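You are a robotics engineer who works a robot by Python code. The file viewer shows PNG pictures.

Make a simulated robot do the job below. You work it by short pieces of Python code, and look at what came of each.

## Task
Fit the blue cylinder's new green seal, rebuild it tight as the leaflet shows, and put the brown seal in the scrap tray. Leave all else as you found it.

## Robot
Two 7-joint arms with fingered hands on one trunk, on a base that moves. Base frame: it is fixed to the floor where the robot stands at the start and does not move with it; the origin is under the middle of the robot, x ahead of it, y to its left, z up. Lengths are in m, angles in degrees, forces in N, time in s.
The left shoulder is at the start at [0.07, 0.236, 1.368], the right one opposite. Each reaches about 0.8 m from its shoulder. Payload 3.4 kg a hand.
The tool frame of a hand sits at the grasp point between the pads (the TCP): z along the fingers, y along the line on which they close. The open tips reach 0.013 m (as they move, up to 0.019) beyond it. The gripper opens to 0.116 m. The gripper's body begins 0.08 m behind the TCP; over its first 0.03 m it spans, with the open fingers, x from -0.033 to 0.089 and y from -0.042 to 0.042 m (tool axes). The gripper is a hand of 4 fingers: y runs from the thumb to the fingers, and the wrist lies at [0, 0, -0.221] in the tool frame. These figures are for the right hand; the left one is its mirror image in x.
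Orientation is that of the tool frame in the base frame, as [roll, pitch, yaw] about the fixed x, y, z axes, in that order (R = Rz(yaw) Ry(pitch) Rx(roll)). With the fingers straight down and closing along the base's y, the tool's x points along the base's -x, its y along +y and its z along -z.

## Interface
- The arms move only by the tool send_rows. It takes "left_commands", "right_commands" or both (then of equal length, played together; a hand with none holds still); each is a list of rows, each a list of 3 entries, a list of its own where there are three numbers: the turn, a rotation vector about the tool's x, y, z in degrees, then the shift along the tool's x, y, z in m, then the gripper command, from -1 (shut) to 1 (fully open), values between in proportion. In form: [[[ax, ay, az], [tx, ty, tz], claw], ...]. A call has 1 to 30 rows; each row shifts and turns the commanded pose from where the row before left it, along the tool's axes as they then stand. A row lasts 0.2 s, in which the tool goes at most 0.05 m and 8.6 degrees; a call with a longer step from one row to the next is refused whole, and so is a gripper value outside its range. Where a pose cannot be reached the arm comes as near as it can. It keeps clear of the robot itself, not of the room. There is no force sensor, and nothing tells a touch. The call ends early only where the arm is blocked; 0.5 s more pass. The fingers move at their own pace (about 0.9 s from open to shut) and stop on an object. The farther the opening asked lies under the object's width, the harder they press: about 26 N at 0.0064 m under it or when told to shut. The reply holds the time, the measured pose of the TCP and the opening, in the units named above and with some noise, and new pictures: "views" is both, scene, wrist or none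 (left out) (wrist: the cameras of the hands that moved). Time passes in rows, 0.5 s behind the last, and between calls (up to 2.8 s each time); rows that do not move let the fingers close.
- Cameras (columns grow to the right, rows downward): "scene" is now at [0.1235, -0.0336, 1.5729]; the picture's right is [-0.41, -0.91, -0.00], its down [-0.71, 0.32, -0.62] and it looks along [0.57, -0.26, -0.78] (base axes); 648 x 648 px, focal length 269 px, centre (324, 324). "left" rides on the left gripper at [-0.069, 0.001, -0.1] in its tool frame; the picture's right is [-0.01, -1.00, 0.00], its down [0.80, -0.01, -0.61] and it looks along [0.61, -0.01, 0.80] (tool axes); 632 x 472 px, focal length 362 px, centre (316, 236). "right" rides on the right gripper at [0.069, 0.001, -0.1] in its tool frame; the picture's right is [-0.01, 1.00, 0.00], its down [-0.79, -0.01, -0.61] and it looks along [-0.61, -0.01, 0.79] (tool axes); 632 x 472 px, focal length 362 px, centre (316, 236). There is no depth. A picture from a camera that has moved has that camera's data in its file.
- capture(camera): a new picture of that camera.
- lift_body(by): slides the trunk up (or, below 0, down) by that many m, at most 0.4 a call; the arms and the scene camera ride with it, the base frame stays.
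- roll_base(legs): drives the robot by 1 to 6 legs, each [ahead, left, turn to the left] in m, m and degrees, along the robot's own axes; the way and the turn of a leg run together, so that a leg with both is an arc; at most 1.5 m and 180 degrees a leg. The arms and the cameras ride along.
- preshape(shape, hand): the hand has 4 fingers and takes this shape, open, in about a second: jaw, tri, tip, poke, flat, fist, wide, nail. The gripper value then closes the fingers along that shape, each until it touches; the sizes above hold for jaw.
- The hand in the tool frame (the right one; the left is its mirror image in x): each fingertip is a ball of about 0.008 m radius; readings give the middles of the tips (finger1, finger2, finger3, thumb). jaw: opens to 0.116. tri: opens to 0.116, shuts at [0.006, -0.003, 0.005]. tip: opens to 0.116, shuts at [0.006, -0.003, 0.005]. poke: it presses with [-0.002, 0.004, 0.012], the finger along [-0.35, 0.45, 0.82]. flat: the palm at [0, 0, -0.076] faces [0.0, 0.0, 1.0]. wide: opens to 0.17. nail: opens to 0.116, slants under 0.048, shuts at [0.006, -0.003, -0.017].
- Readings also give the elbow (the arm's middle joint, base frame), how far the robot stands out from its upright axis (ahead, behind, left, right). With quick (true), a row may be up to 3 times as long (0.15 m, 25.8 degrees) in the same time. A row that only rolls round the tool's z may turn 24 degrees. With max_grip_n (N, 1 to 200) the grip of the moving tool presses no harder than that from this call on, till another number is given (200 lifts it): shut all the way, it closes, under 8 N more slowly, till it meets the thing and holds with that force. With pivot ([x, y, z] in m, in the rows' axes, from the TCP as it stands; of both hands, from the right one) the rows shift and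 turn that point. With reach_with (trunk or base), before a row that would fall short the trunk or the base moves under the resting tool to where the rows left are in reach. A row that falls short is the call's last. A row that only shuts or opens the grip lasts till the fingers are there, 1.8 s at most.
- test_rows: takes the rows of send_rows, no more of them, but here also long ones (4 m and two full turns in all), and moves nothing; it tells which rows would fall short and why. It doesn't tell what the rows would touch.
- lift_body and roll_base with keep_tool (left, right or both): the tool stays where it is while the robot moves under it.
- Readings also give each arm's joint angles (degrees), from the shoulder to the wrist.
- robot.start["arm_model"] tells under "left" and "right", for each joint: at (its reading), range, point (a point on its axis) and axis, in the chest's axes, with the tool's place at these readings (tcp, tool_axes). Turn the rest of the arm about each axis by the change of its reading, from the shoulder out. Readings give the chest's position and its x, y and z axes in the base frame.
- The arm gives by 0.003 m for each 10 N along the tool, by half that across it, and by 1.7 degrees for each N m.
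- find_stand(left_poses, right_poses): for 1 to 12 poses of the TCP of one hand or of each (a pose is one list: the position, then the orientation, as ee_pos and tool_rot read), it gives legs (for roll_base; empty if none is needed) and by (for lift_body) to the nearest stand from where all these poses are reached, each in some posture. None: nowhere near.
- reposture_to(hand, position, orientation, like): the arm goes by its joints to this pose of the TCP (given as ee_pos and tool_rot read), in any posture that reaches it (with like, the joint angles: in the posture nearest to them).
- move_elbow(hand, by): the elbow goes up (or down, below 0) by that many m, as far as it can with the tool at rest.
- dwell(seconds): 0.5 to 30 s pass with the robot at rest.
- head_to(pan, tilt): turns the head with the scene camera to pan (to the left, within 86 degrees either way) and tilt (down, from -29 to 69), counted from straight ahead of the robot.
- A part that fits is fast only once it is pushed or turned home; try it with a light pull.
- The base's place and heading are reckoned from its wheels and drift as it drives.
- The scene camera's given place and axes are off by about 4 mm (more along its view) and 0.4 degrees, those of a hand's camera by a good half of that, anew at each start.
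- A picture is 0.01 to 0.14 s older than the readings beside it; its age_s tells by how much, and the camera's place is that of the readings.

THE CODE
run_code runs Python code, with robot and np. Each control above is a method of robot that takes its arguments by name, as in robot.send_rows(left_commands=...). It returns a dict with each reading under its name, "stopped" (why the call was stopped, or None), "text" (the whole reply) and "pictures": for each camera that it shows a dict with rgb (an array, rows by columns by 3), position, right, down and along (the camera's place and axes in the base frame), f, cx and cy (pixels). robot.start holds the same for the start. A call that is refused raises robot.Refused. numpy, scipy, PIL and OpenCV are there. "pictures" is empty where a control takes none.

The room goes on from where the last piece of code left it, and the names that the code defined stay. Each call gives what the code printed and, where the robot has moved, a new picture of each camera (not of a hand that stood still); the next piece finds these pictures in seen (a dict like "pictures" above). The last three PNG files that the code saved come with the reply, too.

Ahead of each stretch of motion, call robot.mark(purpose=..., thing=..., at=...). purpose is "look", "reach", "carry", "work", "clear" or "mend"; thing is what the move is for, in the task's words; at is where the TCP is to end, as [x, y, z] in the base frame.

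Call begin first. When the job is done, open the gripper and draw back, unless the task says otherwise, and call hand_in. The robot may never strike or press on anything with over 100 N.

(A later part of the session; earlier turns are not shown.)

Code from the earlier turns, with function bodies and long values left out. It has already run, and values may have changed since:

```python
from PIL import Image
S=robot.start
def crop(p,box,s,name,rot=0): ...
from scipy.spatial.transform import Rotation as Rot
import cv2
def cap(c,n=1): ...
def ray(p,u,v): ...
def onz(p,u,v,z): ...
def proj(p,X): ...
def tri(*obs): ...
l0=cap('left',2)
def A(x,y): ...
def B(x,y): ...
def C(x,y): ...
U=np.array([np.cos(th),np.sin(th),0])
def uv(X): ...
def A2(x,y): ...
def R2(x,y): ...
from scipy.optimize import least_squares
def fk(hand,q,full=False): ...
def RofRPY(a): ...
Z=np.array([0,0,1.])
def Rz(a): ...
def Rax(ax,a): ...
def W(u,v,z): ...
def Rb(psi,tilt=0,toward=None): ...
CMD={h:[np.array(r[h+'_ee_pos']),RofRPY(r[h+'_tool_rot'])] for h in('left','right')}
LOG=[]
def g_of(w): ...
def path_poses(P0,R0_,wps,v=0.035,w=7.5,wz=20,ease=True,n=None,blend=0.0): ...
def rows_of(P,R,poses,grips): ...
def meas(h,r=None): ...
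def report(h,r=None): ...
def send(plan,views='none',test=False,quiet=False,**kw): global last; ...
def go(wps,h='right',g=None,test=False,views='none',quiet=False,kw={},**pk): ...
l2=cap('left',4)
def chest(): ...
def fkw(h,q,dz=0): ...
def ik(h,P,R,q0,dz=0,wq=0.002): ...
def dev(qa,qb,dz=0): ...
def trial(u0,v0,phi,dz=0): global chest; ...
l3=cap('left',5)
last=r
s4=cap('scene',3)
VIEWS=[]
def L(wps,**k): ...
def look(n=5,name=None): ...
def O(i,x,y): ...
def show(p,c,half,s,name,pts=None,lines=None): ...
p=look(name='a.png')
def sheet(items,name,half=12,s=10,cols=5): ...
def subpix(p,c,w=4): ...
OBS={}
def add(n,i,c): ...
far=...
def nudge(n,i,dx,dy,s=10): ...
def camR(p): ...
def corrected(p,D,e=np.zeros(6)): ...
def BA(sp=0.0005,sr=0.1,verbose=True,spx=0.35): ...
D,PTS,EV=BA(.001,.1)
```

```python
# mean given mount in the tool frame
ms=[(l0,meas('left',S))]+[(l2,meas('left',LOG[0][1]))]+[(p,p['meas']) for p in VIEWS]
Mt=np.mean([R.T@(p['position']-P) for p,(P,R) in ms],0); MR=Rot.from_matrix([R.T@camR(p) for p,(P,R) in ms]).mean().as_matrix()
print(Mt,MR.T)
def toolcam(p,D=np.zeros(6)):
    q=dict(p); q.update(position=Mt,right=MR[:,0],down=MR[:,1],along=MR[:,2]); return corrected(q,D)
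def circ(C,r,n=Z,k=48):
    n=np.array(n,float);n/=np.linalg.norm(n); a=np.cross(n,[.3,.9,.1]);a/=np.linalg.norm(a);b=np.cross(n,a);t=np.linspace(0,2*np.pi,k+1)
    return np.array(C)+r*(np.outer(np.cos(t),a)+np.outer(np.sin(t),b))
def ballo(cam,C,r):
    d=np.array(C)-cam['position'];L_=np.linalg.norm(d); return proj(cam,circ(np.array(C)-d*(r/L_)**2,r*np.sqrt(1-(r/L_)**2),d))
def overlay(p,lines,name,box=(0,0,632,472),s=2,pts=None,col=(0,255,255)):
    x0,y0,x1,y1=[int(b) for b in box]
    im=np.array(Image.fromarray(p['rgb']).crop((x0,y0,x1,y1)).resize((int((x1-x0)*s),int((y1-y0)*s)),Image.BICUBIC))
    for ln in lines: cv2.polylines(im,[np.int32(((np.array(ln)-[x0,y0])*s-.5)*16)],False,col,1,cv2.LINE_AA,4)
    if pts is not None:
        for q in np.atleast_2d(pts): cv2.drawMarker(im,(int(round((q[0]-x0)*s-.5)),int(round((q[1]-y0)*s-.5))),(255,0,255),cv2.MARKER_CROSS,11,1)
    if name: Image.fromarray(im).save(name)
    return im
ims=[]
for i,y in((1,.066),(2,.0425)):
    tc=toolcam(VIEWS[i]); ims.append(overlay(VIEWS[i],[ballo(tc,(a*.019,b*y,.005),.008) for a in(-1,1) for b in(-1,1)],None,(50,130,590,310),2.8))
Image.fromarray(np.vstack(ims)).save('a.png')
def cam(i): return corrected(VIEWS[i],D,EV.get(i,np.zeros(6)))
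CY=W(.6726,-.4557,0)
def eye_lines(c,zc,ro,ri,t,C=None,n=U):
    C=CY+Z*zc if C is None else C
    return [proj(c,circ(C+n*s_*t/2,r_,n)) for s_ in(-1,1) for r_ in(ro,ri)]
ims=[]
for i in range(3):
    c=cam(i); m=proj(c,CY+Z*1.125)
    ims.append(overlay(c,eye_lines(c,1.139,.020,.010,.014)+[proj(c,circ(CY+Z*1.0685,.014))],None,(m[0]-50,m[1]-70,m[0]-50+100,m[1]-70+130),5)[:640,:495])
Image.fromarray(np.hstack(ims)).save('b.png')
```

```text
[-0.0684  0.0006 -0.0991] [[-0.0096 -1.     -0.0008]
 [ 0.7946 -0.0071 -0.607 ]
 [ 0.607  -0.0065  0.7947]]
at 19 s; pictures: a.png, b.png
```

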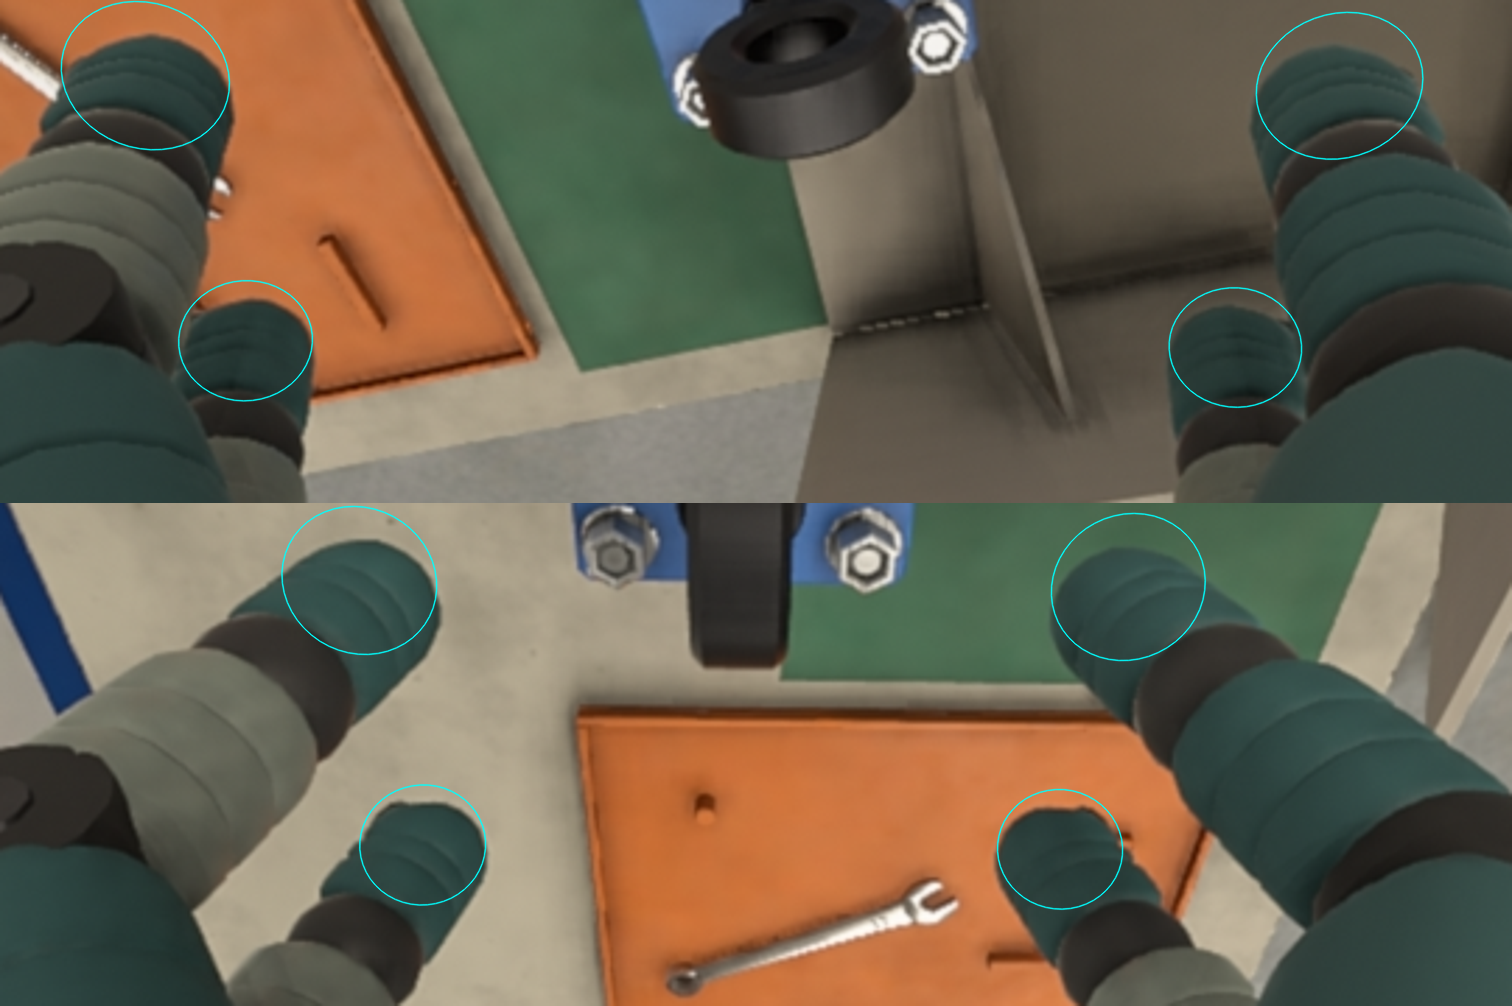

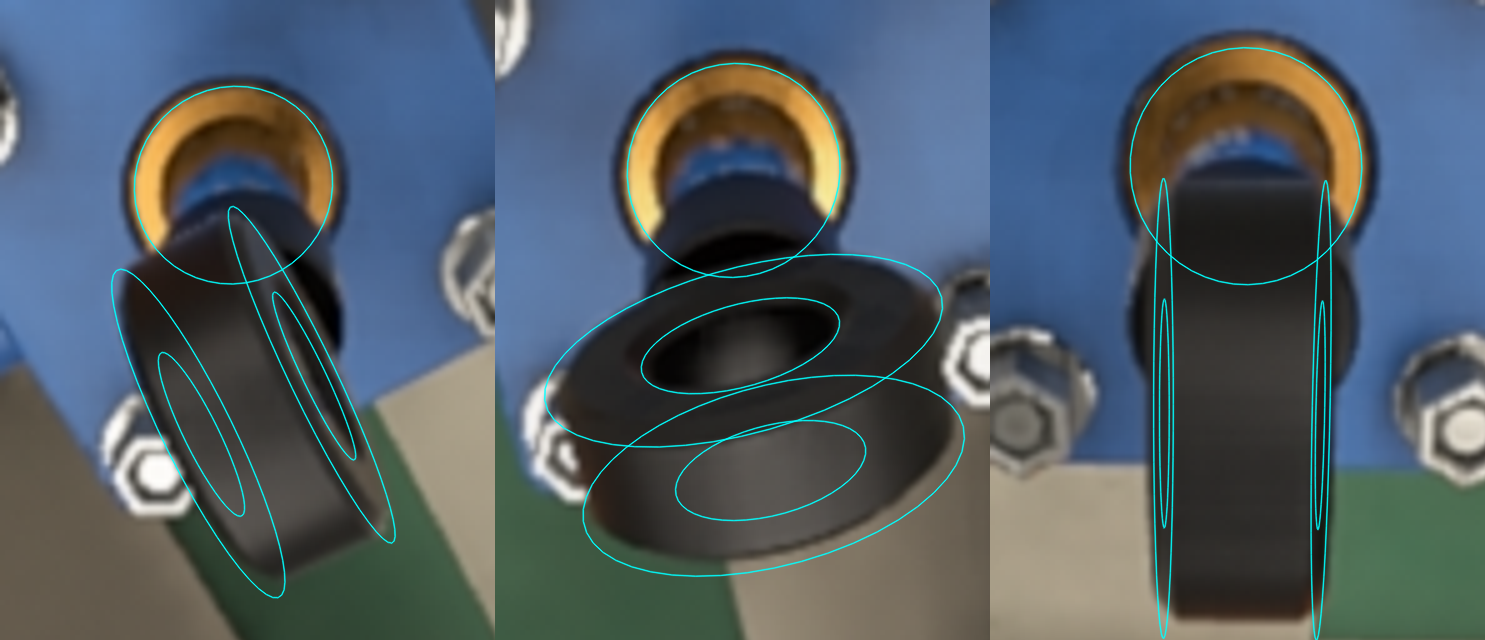

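```python
print(s4['position'],s4['along']); p=cap('scene'); print(p['position'],p['along'])
for c,r_ in LOG[-3:]: print(r_['right_ee_pos'],r_['right_tool_rot'],r_['chest position'],r_['right_joint angles'])
p=cap('right'); print(p['position'],p['along'])
l3['cmd']=None; VIEWS.append(l3)
items=[(n,l3,tuple(proj(l3,PTS[n]))) for n in('FR','BR','matBR','leafTL')]
print(items[0][2],items[1][2],items[2][2],items[3][2])
sheet(items,'a.png',cols=4)
```

```text
[ 0.125  -0.5336  1.5751] [ 0.6413  0.0032 -0.7673]
[ 0.125  -0.5342  1.5766] [ 0.6413  0.0035 -0.7673]
[0.1453, -1.1174, 1.2771] [179.7, -0.2, -172.1] [0.0016, -0.5125, 1.3684] [118.2, -15.1, 95.9, 97.7, 62.7, 88.4, -23.3]
[0.1453, -1.1175, 1.277] [179.7, -0.2, -172.1] [0.0016, -0.5126, 1.3684] [118.2, -15.1, 95.9, 97.7, 62.7, 88.4, -23.3]
[0.1453, -1.1175, 1.277] [179.7, -0.2, -172.1] [0.0008, -0.5131, 1.3704] [118.1, -15.1, 96.0, 97.8, 62.9, 88.3, -23.4]
[ 0.0763 -1.1266  1.3766] [ 0.5986  0.0799 -0.7971]
(np.float64(329.8779466336742), np.float64(66.96988844107833)) (np.float64(407.1804242600623), np.float64(33.40060358636896)) (np.float64(377.5690034657267), np.float64(90.81886725522887)) (np.float64(154.1042033323856), np.float64(126.96347381614402))
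at 19 s; pictures: a.png
```

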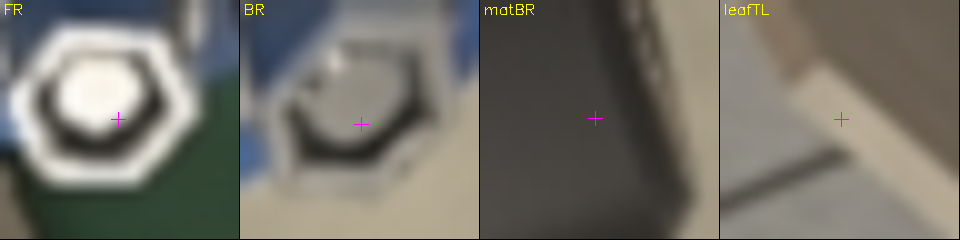

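```python
VIEWS.pop()
def rebase(dp,dr=(0,0,0),h='left'):
    CMD[h][0]=CMD[h][0]+W(*dp)/1000; CMD[h][1]=Rot.from_rotvec(np.radians(dr)).as_matrix()@CMD[h][1]
rebase((-0.3,-2.5,-1.0),(0.27,-0.09,0))
def campose(p):
    "tool pose implied by the camera's pose"
    R=camR(p)@MR.T; return np.array(p['position'])-R@Mt,R
def resid(p):
    P,R=campose(p); Pc,Rc=p['cmd']
    print('cam-implied err mm',np.round(uv(P-Pc)*1000,1),'deg',np.round(np.degrees(Rot.from_matrix(R@Rc.T).as_rotvec()),2))
robot.mark(purpose='reach',thing='rod eye',at=(CY+Z*1.142).tolist())
L([(CY+Z*1.142,Rb(-90))],v=.02,g=g_of(.035)); p=look(); resid(p)
c=corrected(p,D)
overlay(c,eye_lines(c,1.138,.0195,.010,.014),'a.png',(166,60,466,360),4,pts=[proj(c,PTS[n]) for n in('FL','FR','BL','BR')]);
```

```text
left uvz [ 0.6723 -0.4559  1.1431] err mm [-0.3 -0.2  1.1] rot err [-0.  -0.   0.1] w 0.0347 q [89.0, 34.6, -89.3, 82.5, -91.0, 89.7, -119.9] chest z 1.3703 
view 3
cam-implied err mm [-0.9 -1.6  0.1] deg [-0.2  -0.06  0.14]
at 20 s; pictures: scene, left, a.png
```

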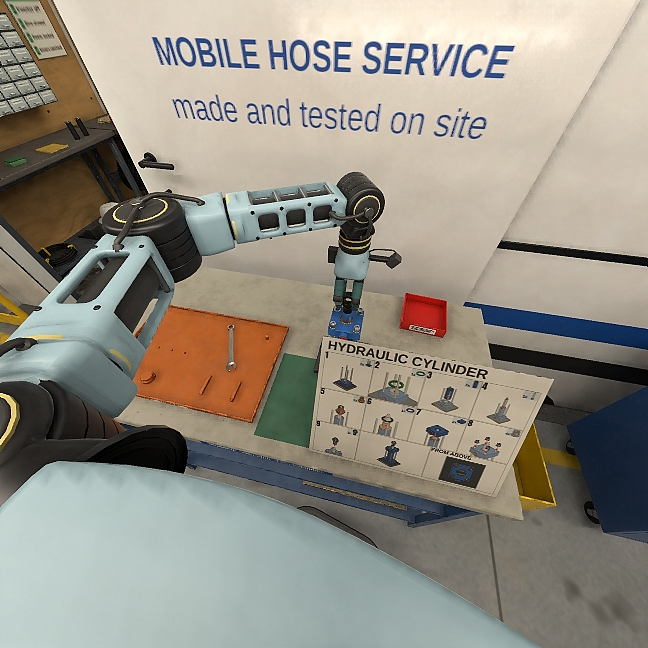

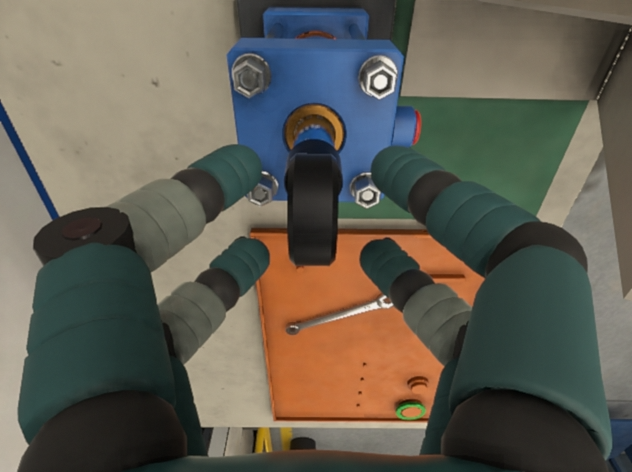

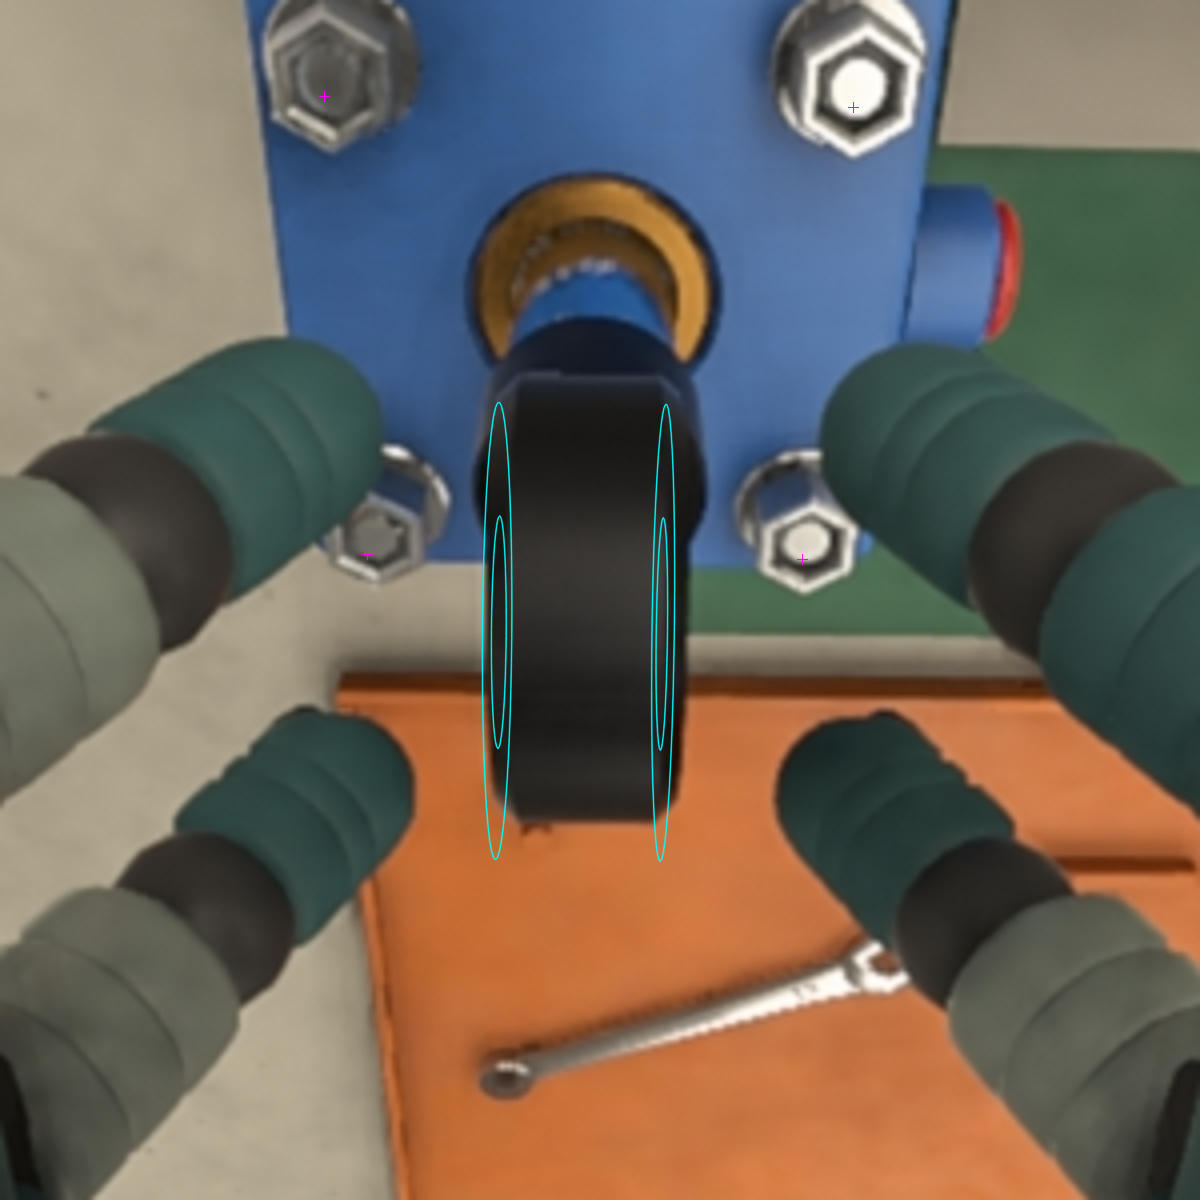

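```python
for i in range(3):
    P,R=VIEWS[i]['cmd']; VIEWS[i]['cmd']=(P+W(-0.3,-2.5,-1.0)/1000,Rot.from_rotvec(np.radians((0.27,-0.09,0))).as_matrix()@R)
for n,(x,y) in dict(BR=(329,74),FR=(858,87),BL=(374,539),FL=(806,540)).items(): add(n,3,(166+x/4,60+y/4))
add('trayBR',3,(166+337/4,60+692/4))
def mk(p,P,R,M):
    Rc=R@MR@Rot.from_rotvec(M[3:]).as_matrix(); q=dict(p)
    q.update(position=P+R@(Mt+M[:3]),right=Rc[:,0],down=Rc[:,1],along=Rc[:,2],P=P,R=R); return q
def pert(p,e): P,R=p['cmd']; return P+e[:3],Rot.from_rotvec(e[3:]).as_matrix()@R
def pose_res(p,e,G,st=.0005,sr=.12):
    P,R=pert(p,e); out=[(e[:3]-G[:3])/st,(e[3:]-G[3:])/np.radians(sr)]
    for Pm,Rm in(p['meas'],campose(p)):
        out+=[(Pm-P)/.001,Rot.from_matrix(Rm@R.T).as_rotvec()/np.radians(.1)]
    return np.concatenate(out)
def BA(verbose=True,spx=.35,st=.0005,sr=.12,only=None):
    names=[n for n in OBS if len(OBS[n])>=2]; vs=sorted({i for n in names for i in OBS[n]})
    X0=[tri(*[(VIEWS[i],*c) for i,c in OBS[n].items()])[0] for n in names]
    nv=len(vs); x0=np.r_[np.zeros(12),np.zeros(6*nv),np.ravel(X0)]
    def f(x,rep=False):
        M=x[:6];G=x[6:12];E=x[12:12+6*nv].reshape(-1,6);X=x[12+6*nv:].reshape(-1,3)
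        cs={i:mk(VIEWS[i],*pert(VIEWS[i],E[k]),M) for k,i in enumerate(vs)}
        res=[M[:3]/0.002,M[3:]/np.radians(.3),G[:3]/.002,G[3:]/np.radians(.3)]+[pose_res(VIEWS[i],E[k],G,st*VIEWS[i].get('load',1),sr*VIEWS[i].get('load',1)) for k,i in enumerate(vs)]
        for n,Xn in zip(names,X):
            rr=[(proj(cs[i],Xn)-c) for i,c in OBS[n].items()]
            res+= [q/spx for q in rr]
            if rep: print(n,uv(Xn),'res',np.round([np.linalg.norm(q) for q in rr],1))
        return np.concatenate(res)
    s=least_squares(f,x0,x_scale=1e-3)
    if verbose:
        f(s.x,True); C=np.linalg.inv(s.jac.T@s.jac); sd=np.sqrt(np.diag(C))
        print('cost',round(2*s.cost,1),'dof',len(s.fun)-len(x0),'M mm',(s.x[:3]*1000).round(2),'+-',(sd[:3]*1000).round(2),'deg',np.degrees(s.x[3:6]).round(2),'+-',np.degrees(sd[3:6]).round(2))
        print('G',(uv(s.x[6:9])*1000).round(2),np.degrees(s.x[9:12]).round(2))
        for k,i in enumerate(vs): e=s.x[12+6*k:18+6*k]; print(i,(uv(e[:3])*1000).round(2),np.degrees(e[3:]).round(2))
    return s.x[:6],s.x[6:12],dict(zip(names,s.x[12+6*nv:].reshape(-1,3))),{i:s.x[12+6*k:18+6*k] for k,i in enumerate(vs)}
M,G,PTS,EV=BA()
def cam(i):
    p=VIEWS[i]
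    if i in EV: e=EV[i]
    else: e=least_squares(lambda e:pose_res(p,e,G,.0005*p.get('load',1),.12*p.get('load',1)),np.zeros(6),x_scale=1e-3).x
    return mk(p,*pert(p,e),M)
print(uv(np.mean([PTS[n] for n in('FL','FR','BL','BR')],0)))
```

```text
FL [ 0.6436 -0.4269  1.0756] res [0.2 0.3 0.3]
BL [ 0.7013 -0.4264  1.0751] res [0.2 0.1 0.4 0.3]
BR [ 0.7011 -0.4846  1.0748] res [0.2 0.3 0.2 0.3]
FR [ 0.6436 -0.4844  1.0763] res [0.2 0.3 0.2 0.2]
matFL [ 0.4076 -0.2794  0.8829] res [0. 0.]
matBL [ 0.654  -0.2788  0.8824] res [0. 0.]
matBR [ 0.6545 -0.6957  0.8823] res [0.1 0.1]
leafTL [ 0.5491 -0.4234  1.1471] res [0.1 0.1]
trayBR [ 0.7486 -0.2642  0.894 ] res [0.1 0.2 0.1]
trayFR [ 0.4331 -0.2658  0.8966] res [0.5 0.3]
peg [ 0.6892 -0.2089  0.8982] res [0.2 0.2]
cost 42.8 dof 75 M mm [-1.94 -0.22 -0.03] +- [0.94 0.55 2.  ] deg [-0.08 -0.04 -0.01] +- [0.14 0.19 0.24]
G [-0.31 -0.35  0.38] [-0.04 -0.04 -0.02]
0 [-0.84 -0.65  0.66] [-0.14 -0.07 -0.15]
1 [ 0.31 -0.32  0.25] [ 0.08  0.05 -0.06]
2 [ 0.23 -0.11 -0.02] [-0.03 -0.1   0.08]
3 [-0.95 -0.35  0.64] [-0.08 -0.03  0.07]
[ 0.6724 -0.4556  1.0755]
at 20 s; pictures: none, as the robot has not moved
```

```python
CY=W(.6724,-.4556,0)
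ZE=1.140
robot.mark(purpose='work',thing='rod eye (unscrew)',at=(CY+Z*ZE).tolist())
def hold(n=1): return [(CMD['left'][0].copy(),CMD['left'][1].copy())]*n
P=CY+W(.0004,0,ZE)
poses=[(P,Rb(-90))]*2+path_poses(P,Rb(-90),[(P,Rb(-60))],w=5)
send({'left':(poses,[g_of(.03),-1])})
print(last['left_fingertips'])
p=look(); c=cam(len(VIEWS)-1)
overlay(c,[],'a.png',(116,0,516,330),3,pts=[proj(c,PTS[n]) for n in('FL','FR','BL','BR','matBL','trayBR')]);
```

```text
left uvz [ 0.6724 -0.4543  1.138 ] err mm [-0.4  1.3 -2. ] rot err [ 0.01  0.32 -0.3 ] w 0.0131 q [88.3, 34.3, -89.0, 81.8, -91.4, 89.8, -90.7] chest z 1.3689 
[[-0.0195, 0.0126, 0.0041], [0.0189, 0.0084, 0.0033], [0.0188, -0.0071, 0.0021], [-0.0188, -0.013, 0.0028]]
view 4
at 24 s; pictures: scene, left, a.png
```

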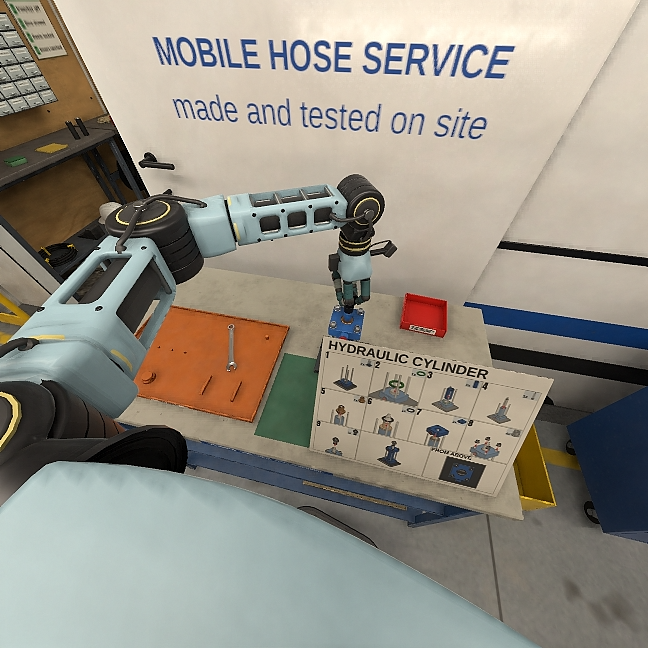

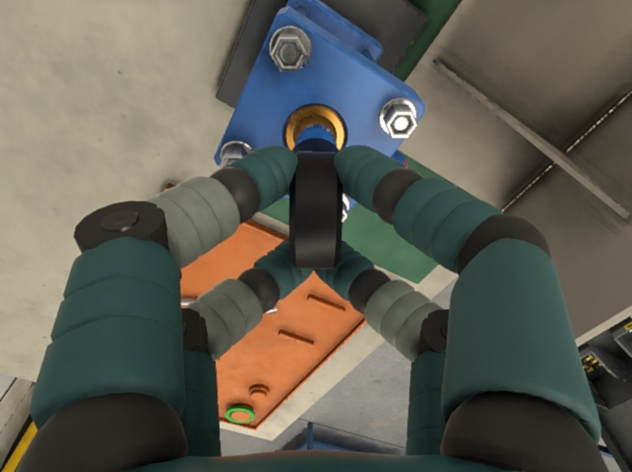

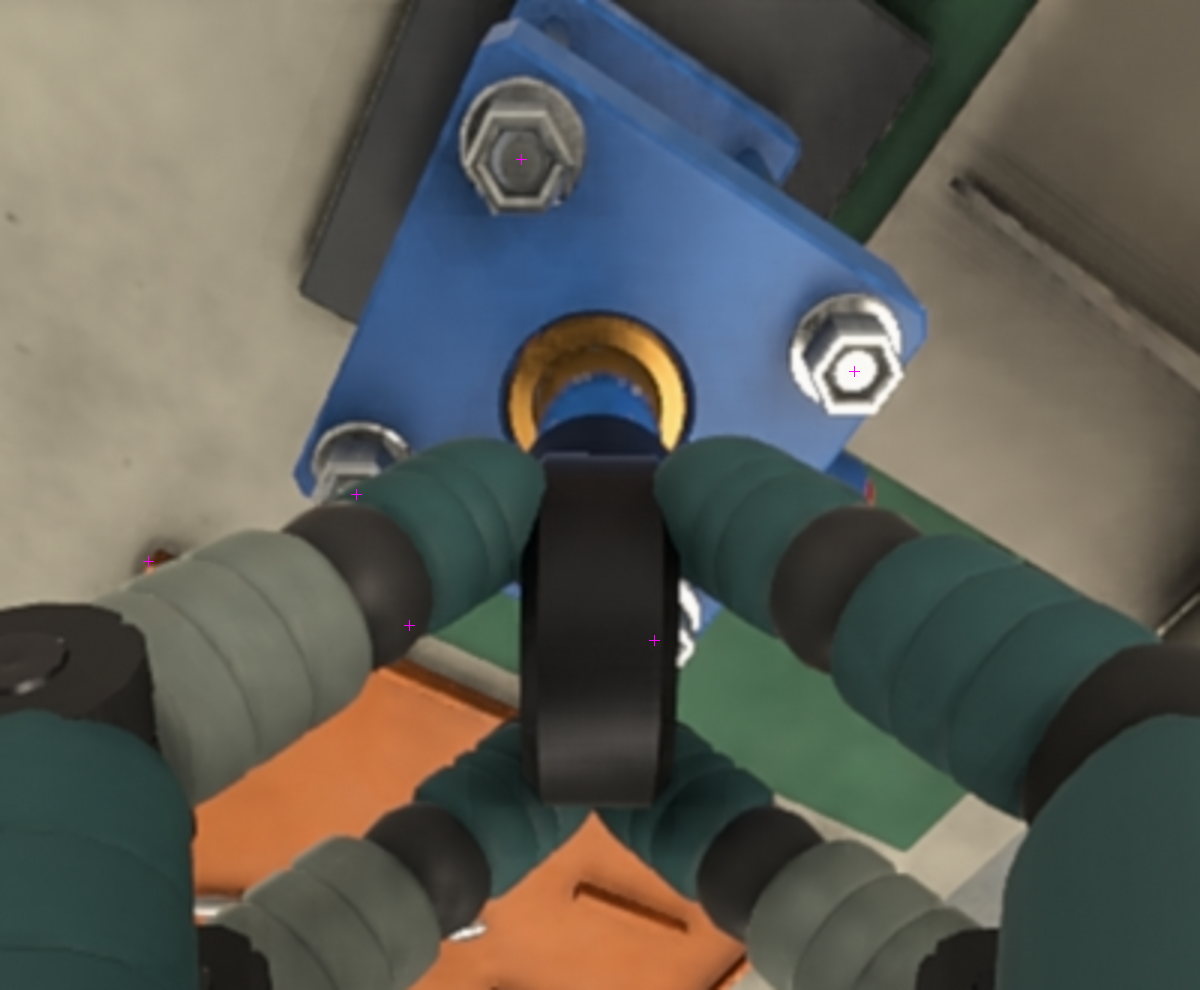

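```python
def twist(C,z0,z1,a0,a1,w=8.4,off=np.zeros(3),ease=True):
    "tool turns about the vertical axis through C; off = that axis in tool coordinates"
    n=max(1,int(np.ceil(abs(a1-a0)/w+(1.4 if ease else 0)))); wt=np.ones(n)
    if ease and n>=4: wt[0]=wt[-1]=.45; wt[1]=wt[-2]=.85
    s=np.cumsum(wt)/wt.sum(); out=[]
    for x in s:
        R=Rb(a0+(a1-a0)*x); o=R@off
        out.append((np.array([C[0]-o[0],C[1]-o[1],z0+(z1-z0)*x]),R))
    return out
def studs(i,box=(116,0,516,330),s=3,name='a.png',extra=[]):
    c=cam(i); return overlay(c,[proj(c,e) for e in extra],name,box,s,pts=[proj(c,PTS[n]) for n in PTS if (PTS[n]-c['position'])@c['along']>0.02])
send({'left':(twist(CY,ZE,ZE+.001,-60,70),-1)}); look(); studs(-1+len(VIEWS),name='a.png'); print(last['left_fingertips'])
send({'left':(twist(CY,ZE+.001,ZE+.002,70,180),-1)}); look(); studs(-1+len(VIEWS),name='b.png'); print(last['left_fingertips'])
```

```text
left uvz [ 0.6734 -0.4561  1.1392] err mm [ 1.  -0.5 -1.8] rot err [0.25 0.2  0.  ] w 0.013 q [89.1, 34.4, -89.5, 82.1, -90.8, 89.9, 39.8] chest z 1.3679 
view 5
[[-0.0195, 0.0126, 0.0041], [0.0189, 0.0084, 0.0033], [0.0187, -0.0067, 0.0026], [-0.0182, -0.0129, 0.0031]]
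left uvz [ 0.6749 -0.454   1.14  ] err mm [ 2.5  1.6 -2. ] rot err [ 0.08 -0.12  0.  ] w 0.013 q [88.7, 34.6, -89.0, 82.4, -91.5, 90.0, 150.0] chest z 1.3676 
view 6
[[-0.0195, 0.0126, 0.0041], [0.0189, 0.0084, 0.0033], [0.0191, -0.0079, 0.0031], [-0.0188, -0.0132, 0.0031]]
at 31 s; pictures: scene, left, a.png, b.png
```

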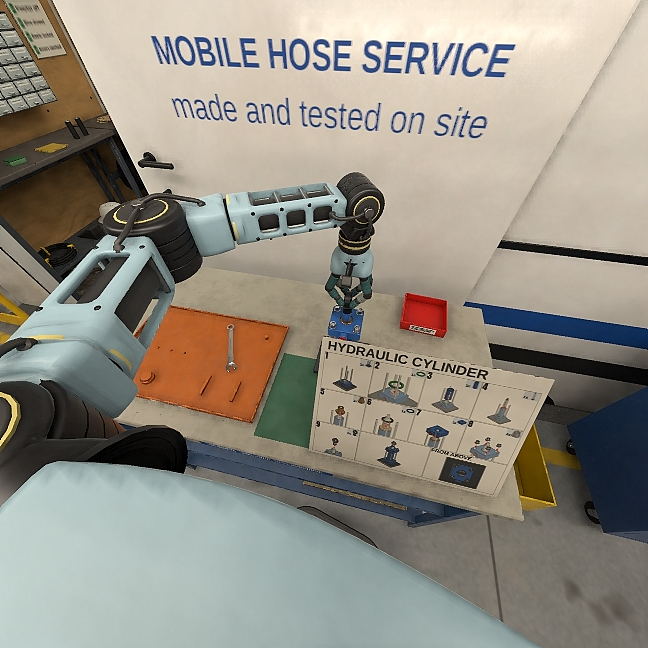

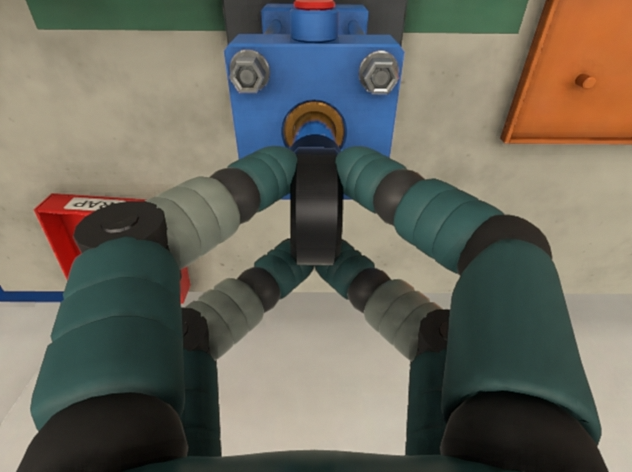

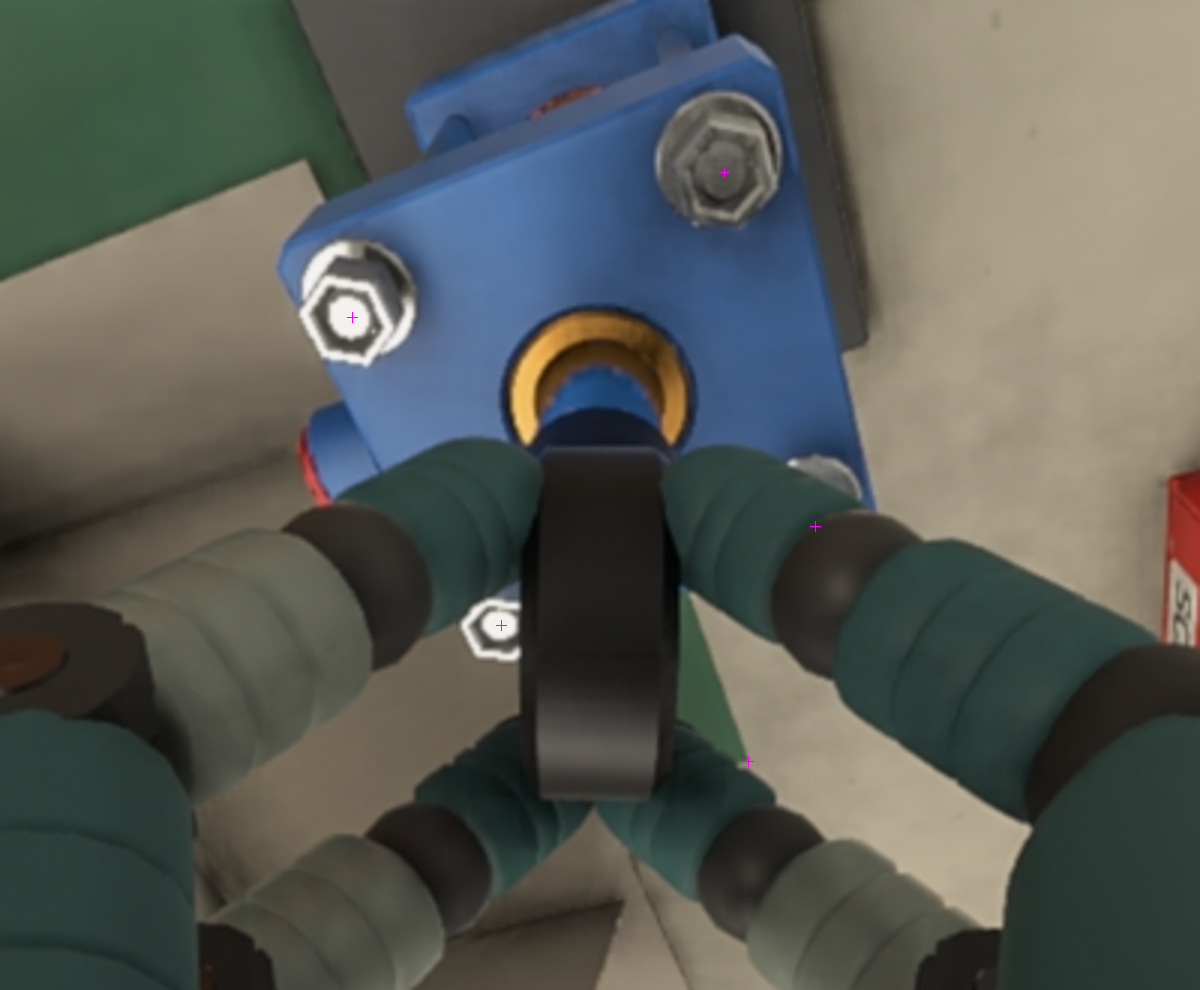

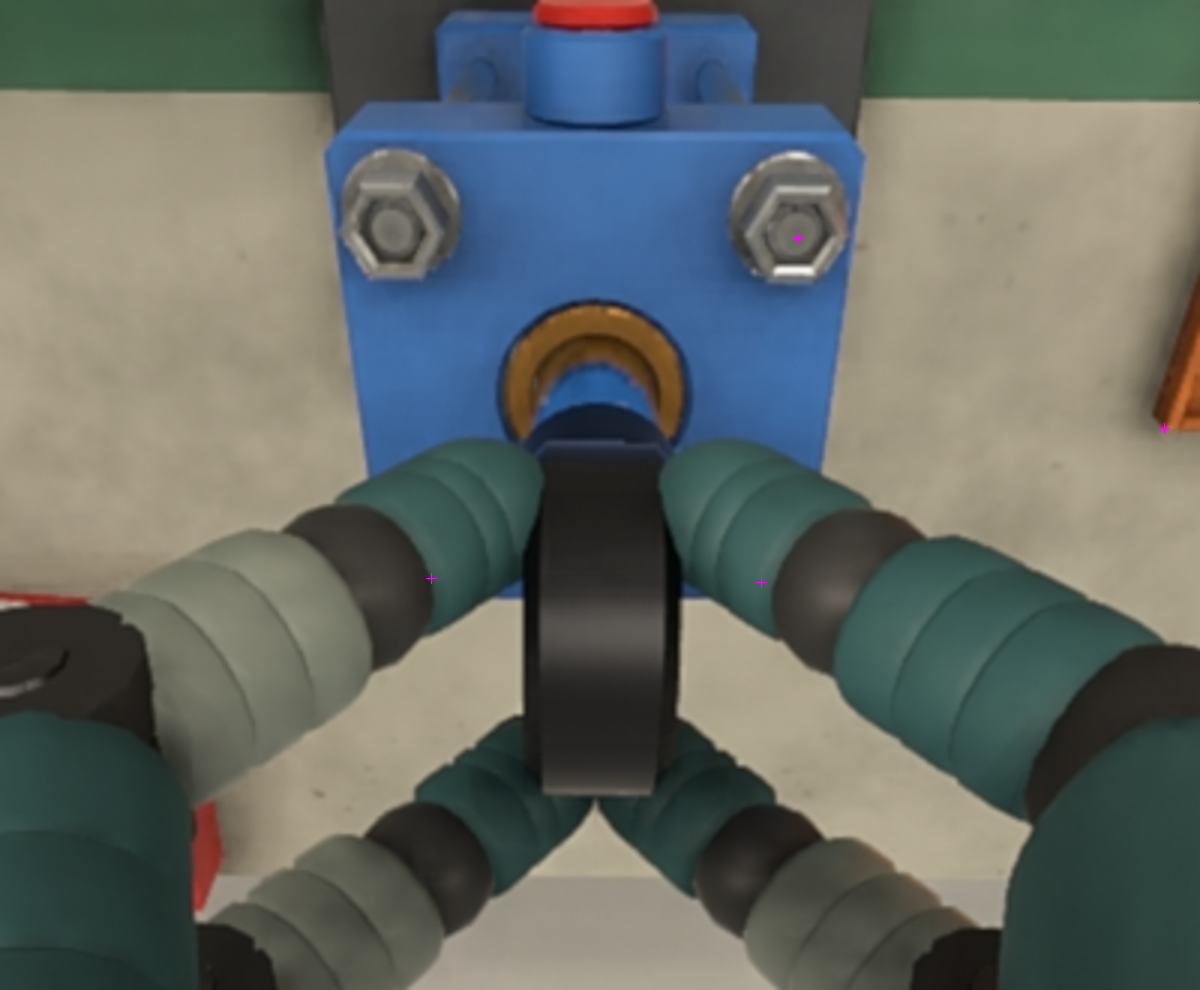

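```python
for i in(4,5,6): VIEWS[i]['load']=3
def a3(n,i,x,y): add(n,i,(116+x/3,y/3))
a3('BR',4,520,160);a3('FR',4,855,371);a3('trayBR',4,149,562)
a3('FL',5,349,316);a3('BL',5,722,169);a3('FR',5,499,627);a3('matBR',5,749,763)
a3('FR',6,392,232);a3('FL',6,797,234);a3('trayBR',6,1166,431)
add('matBL',6,subpix(VIEWS[6],(519,33.5))); add('matBR',6,subpix(VIEWS[6],(37,29))); add('peg',6,(588,83))
M,G,PTS,EV=BA()
CY=np.mean([PTS[n] for n in('FL','FR','BL','BR')],0); ZS=CY[2]; CY[2]=0; print(uv(CY),ZS)
ims=[]
for i in(3,4,5,6):
    c=cam(i); ims.append(overlay(c,[proj(c,circ(CY+Z*1.0645,.015))[:],proj(c,circ(CY+Z*1.096,.011))],None,(275,90,355,175),9))
Image.fromarray(np.vstack([np.hstack(ims[:2]),np.hstack(ims[2:])])).save('a.png')
```

```text
FL [ 0.6436 -0.4267  1.0747] res [0.2 0.3 0.2 0.1 0.1]
BL [ 0.7014 -0.4261  1.0742] res [0.2 0.3 0.4 0.3 0.2]
BR [ 0.7013 -0.4845  1.074 ] res [0.2 0.3 0.1 0.4 0.2]
FR [ 0.6437 -0.4844  1.0756] res [0.4 0.2 0.2 0.3 0.1 0.1 0.1]
matFL [ 0.4055 -0.278   0.8794] res [0. 0.]
matBL [ 0.6539 -0.2773  0.8795] res [0.2 0.2 0.2]
matBR [ 0.6546 -0.6964  0.8803] res [0.2 0.1 0.2 0.1]
leafTL [ 0.5489 -0.4232  1.1463] res [0. 0.]
trayBR [ 0.749  -0.264   0.8933] res [0.1 0.3 0.3 0.3 0.5]
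trayFR [ 0.4312 -0.2644  0.8932] res [0.6 0.4]
peg [ 0.6897 -0.2091  0.8974] res [0.4 0.5 0.5]
cost 77.7 dof 137 M mm [-1.95 -0.36 -0.02] +- [0.72 0.46 2.  ] deg [-0.01 -0.08 -0.05] +- [0.1  0.18 0.23]
G [-0.19 -0.21  0.05] [-0.03 -0.03 -0.03]
0 [-0.73 -0.54  0.48] [-0.15 -0.08 -0.16]
1 [ 0.35 -0.15 -0.06] [ 0.06  0.07 -0.07]
2 [ 0.3   0.07 -0.19] [-0.02 -0.11  0.08]
3 [-0.85 -0.24  0.39] [-0.06 -0.04  0.07]
4 [-0.36  0.07 -0.8 ] [ 0.    0.18 -0.34]
5 [ 0.22 -1.11 -1.5 ] [ 0.23  0.15 -0.09]
6 [ 1.19  0.57 -1.42] [ 0.08 -0.09  0.04]
[ 0.6725 -0.4554  0.    ] 1.0746297317165432
at 31 s; pictures: a.png
```

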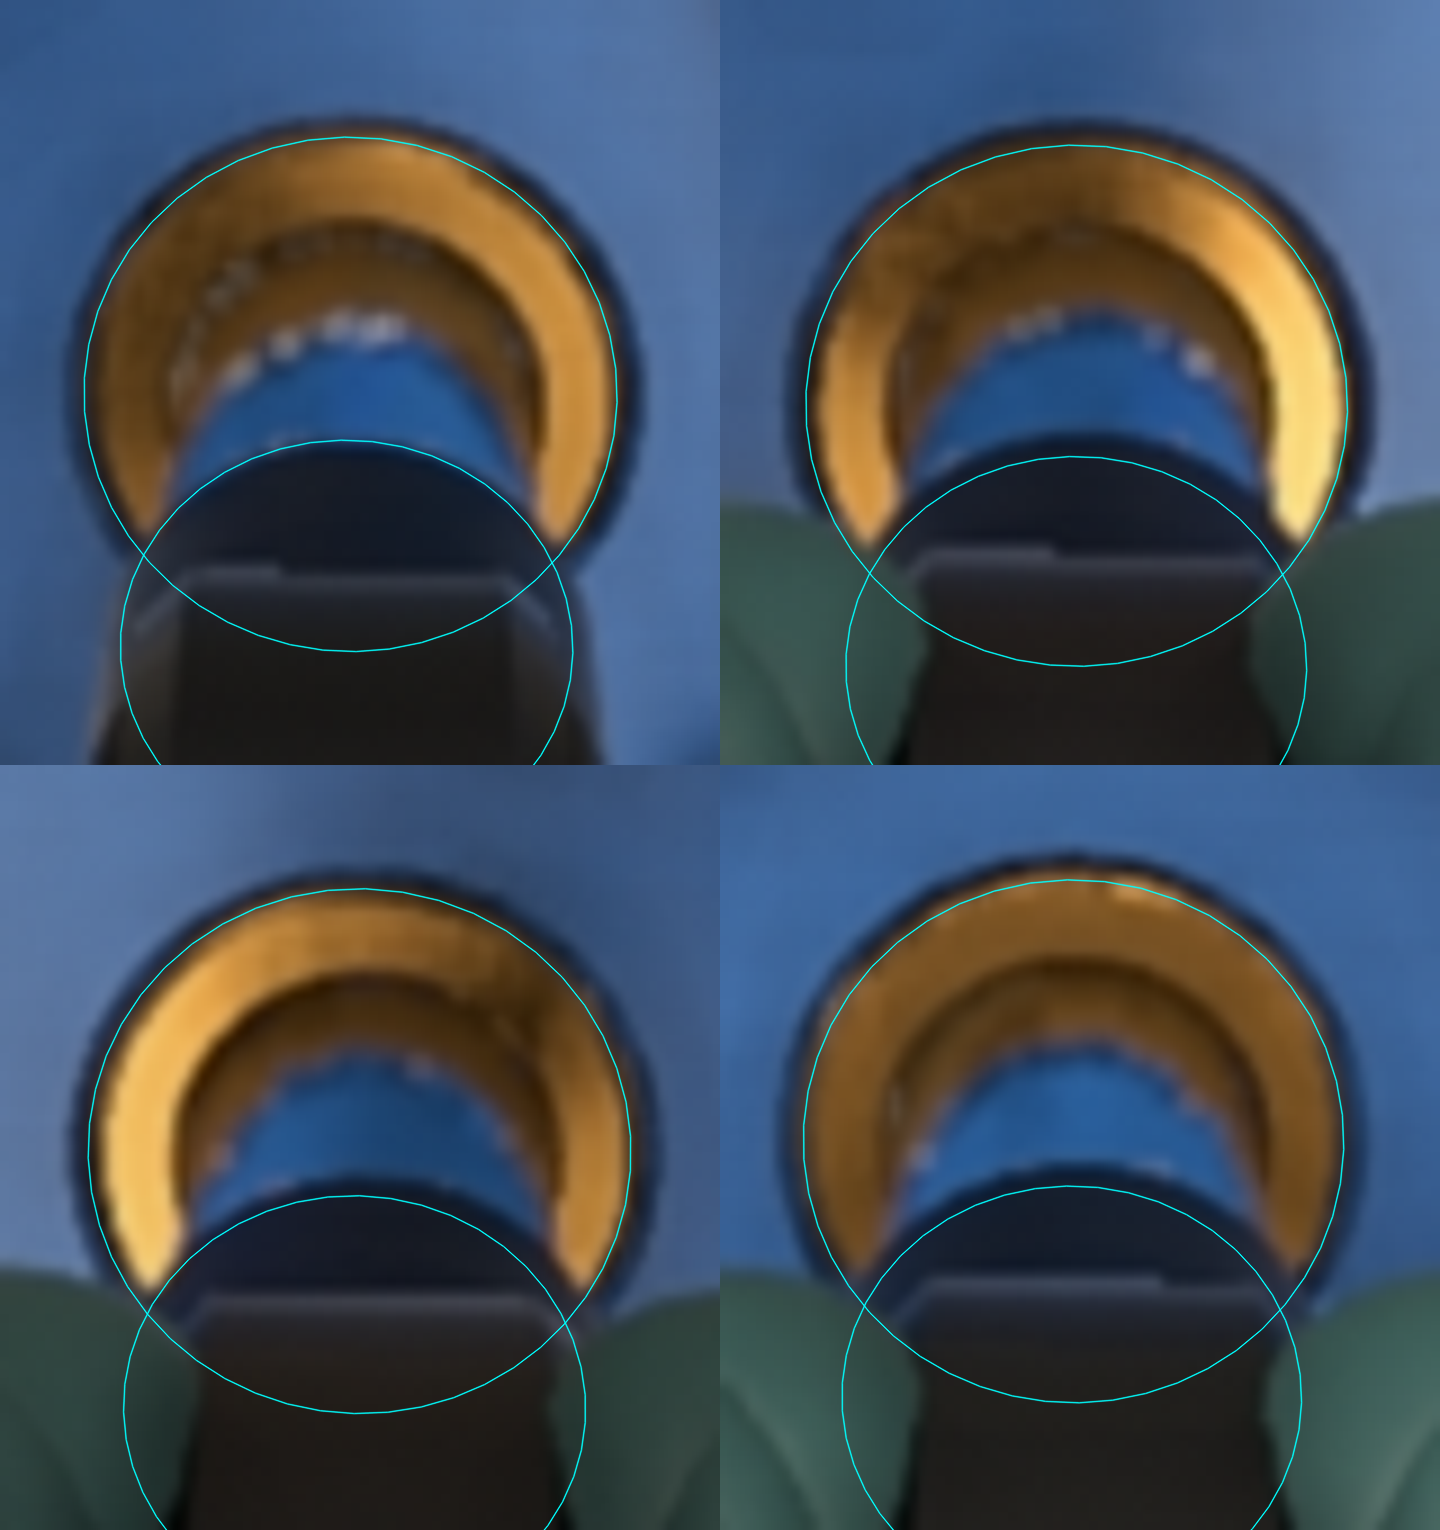

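```python
robot.mark(purpose='work',thing='rod eye (light pull)',at=(CY+Z*(ZE+.006)).tolist())
L([(CY+Z*(ZE+.006),Rb(180))],v=.0015); p=look(); p['load']=3; resid(p); print(last['left_fingertips'])
ims=[overlay(VIEWS[i],[],None,(226,40,406,290),4) for i in(6,7)]
Image.fromarray(np.hstack(ims)).save('a.png')
```

```text
left uvz [ 0.6737 -0.4554  1.1445] err mm [ 1.1  0.  -1.5] rot err [ 0.2  -0.04 -0.1 ] w 0.0128 q [89.0, 34.6, -88.8, 82.5, -91.3, 90.4, 150.0] chest z 1.3706 
view 7
cam-implied err mm [ 1.4  0.8 -2.4] deg [ 0.09 -0.06 -0.13]
[[-0.0195, 0.0126, 0.0041], [0.0189, 0.0084, 0.0033], [0.0191, -0.0079, 0.0031], [-0.0188, -0.0132, 0.0031]]
at 32 s; pictures: scene, left, a.png
```

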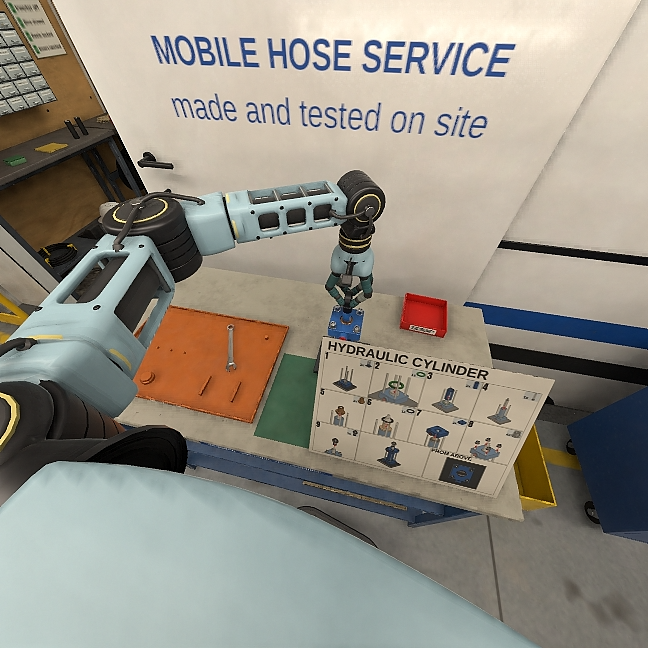

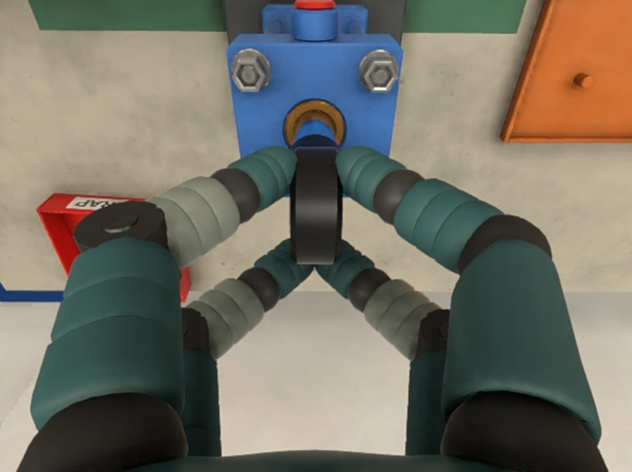

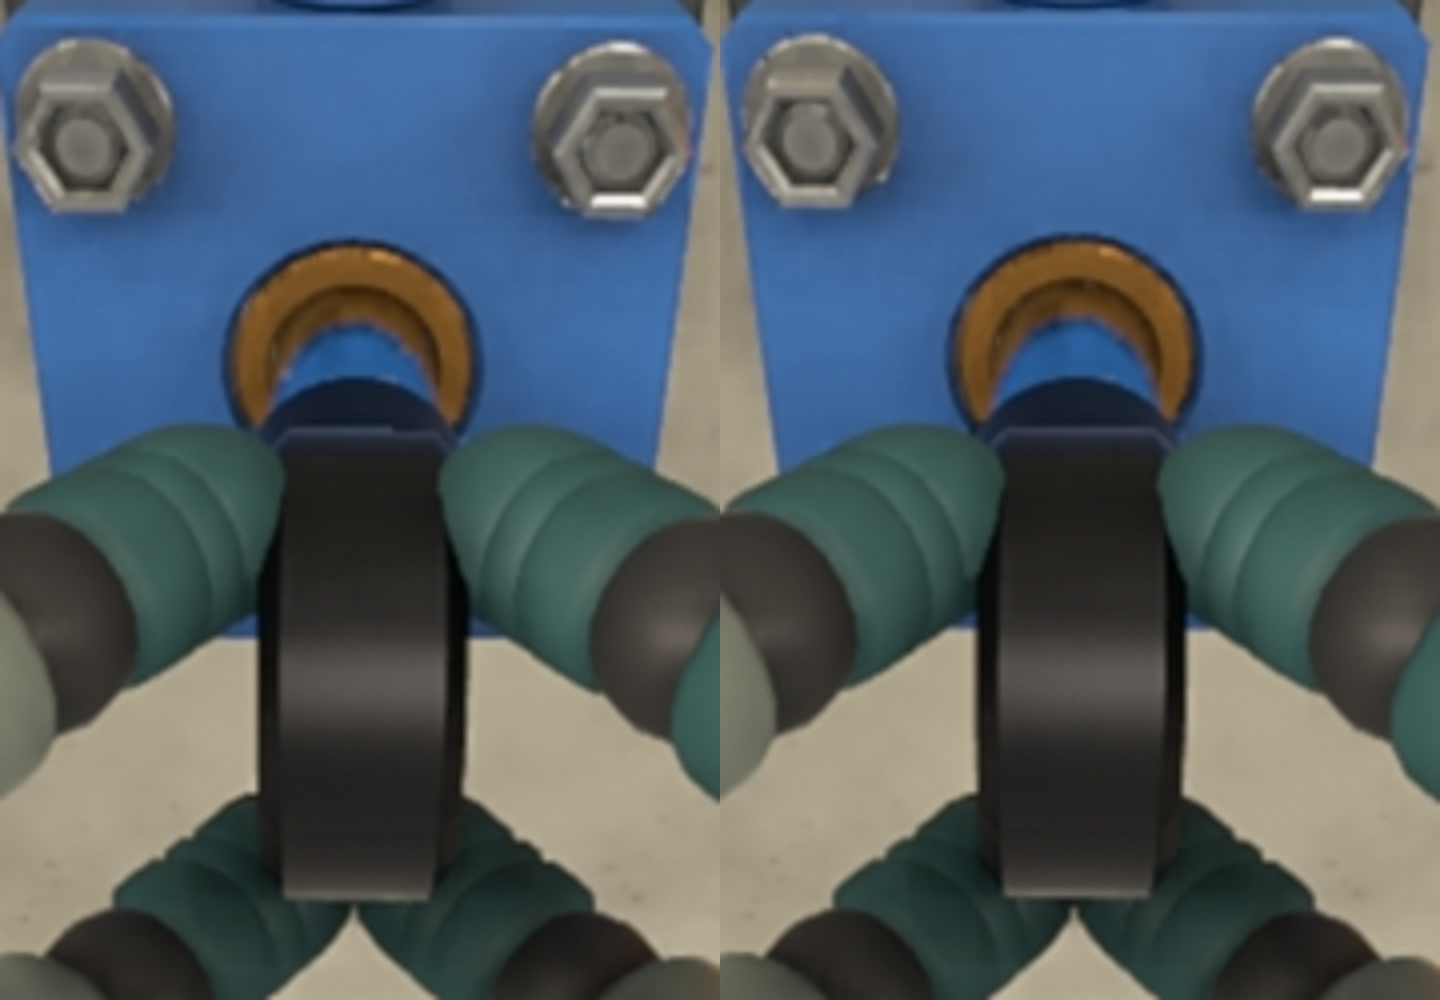

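```python
sA=cap('scene',5)
L([(CY+Z*(ZE+.020),Rb(180))],v=.004); p=look(); p['load']=3; resid(p); print(last['left_fingertips'])
sB=cap('scene',5)
ims=[overlay(VIEWS[i],[],None,(256,70,376,190),6) for i in(7,8)]
ims2=[overlay(q,[],None,(318,275,378,335),12) for q in(sA,sB)]
Image.fromarray(np.vstack([np.hstack(ims),np.hstack(ims2)])).save('a.png')
```

```text
left uvz [ 0.6744 -0.4552  1.1575] err mm [ 1.9  0.2 -2.5] rot err [ 0.08 -0.12 -0.1 ] w 0.0125 q [90.2, 34.6, -88.1, 82.7, -90.5, 91.8, 150.1] chest z 1.3707 
view 8
cam-implied err mm [ 0.2 -0.3 -2.8] deg [-0.08 -0.18 -0.13]
[[-0.0195, 0.0126, 0.0041], [0.0189, 0.0084, 0.0033], [0.0191, -0.0079, 0.0031], [-0.0185, -0.0123, 0.0023]]
at 34 s; pictures: scene, left, a.png
```

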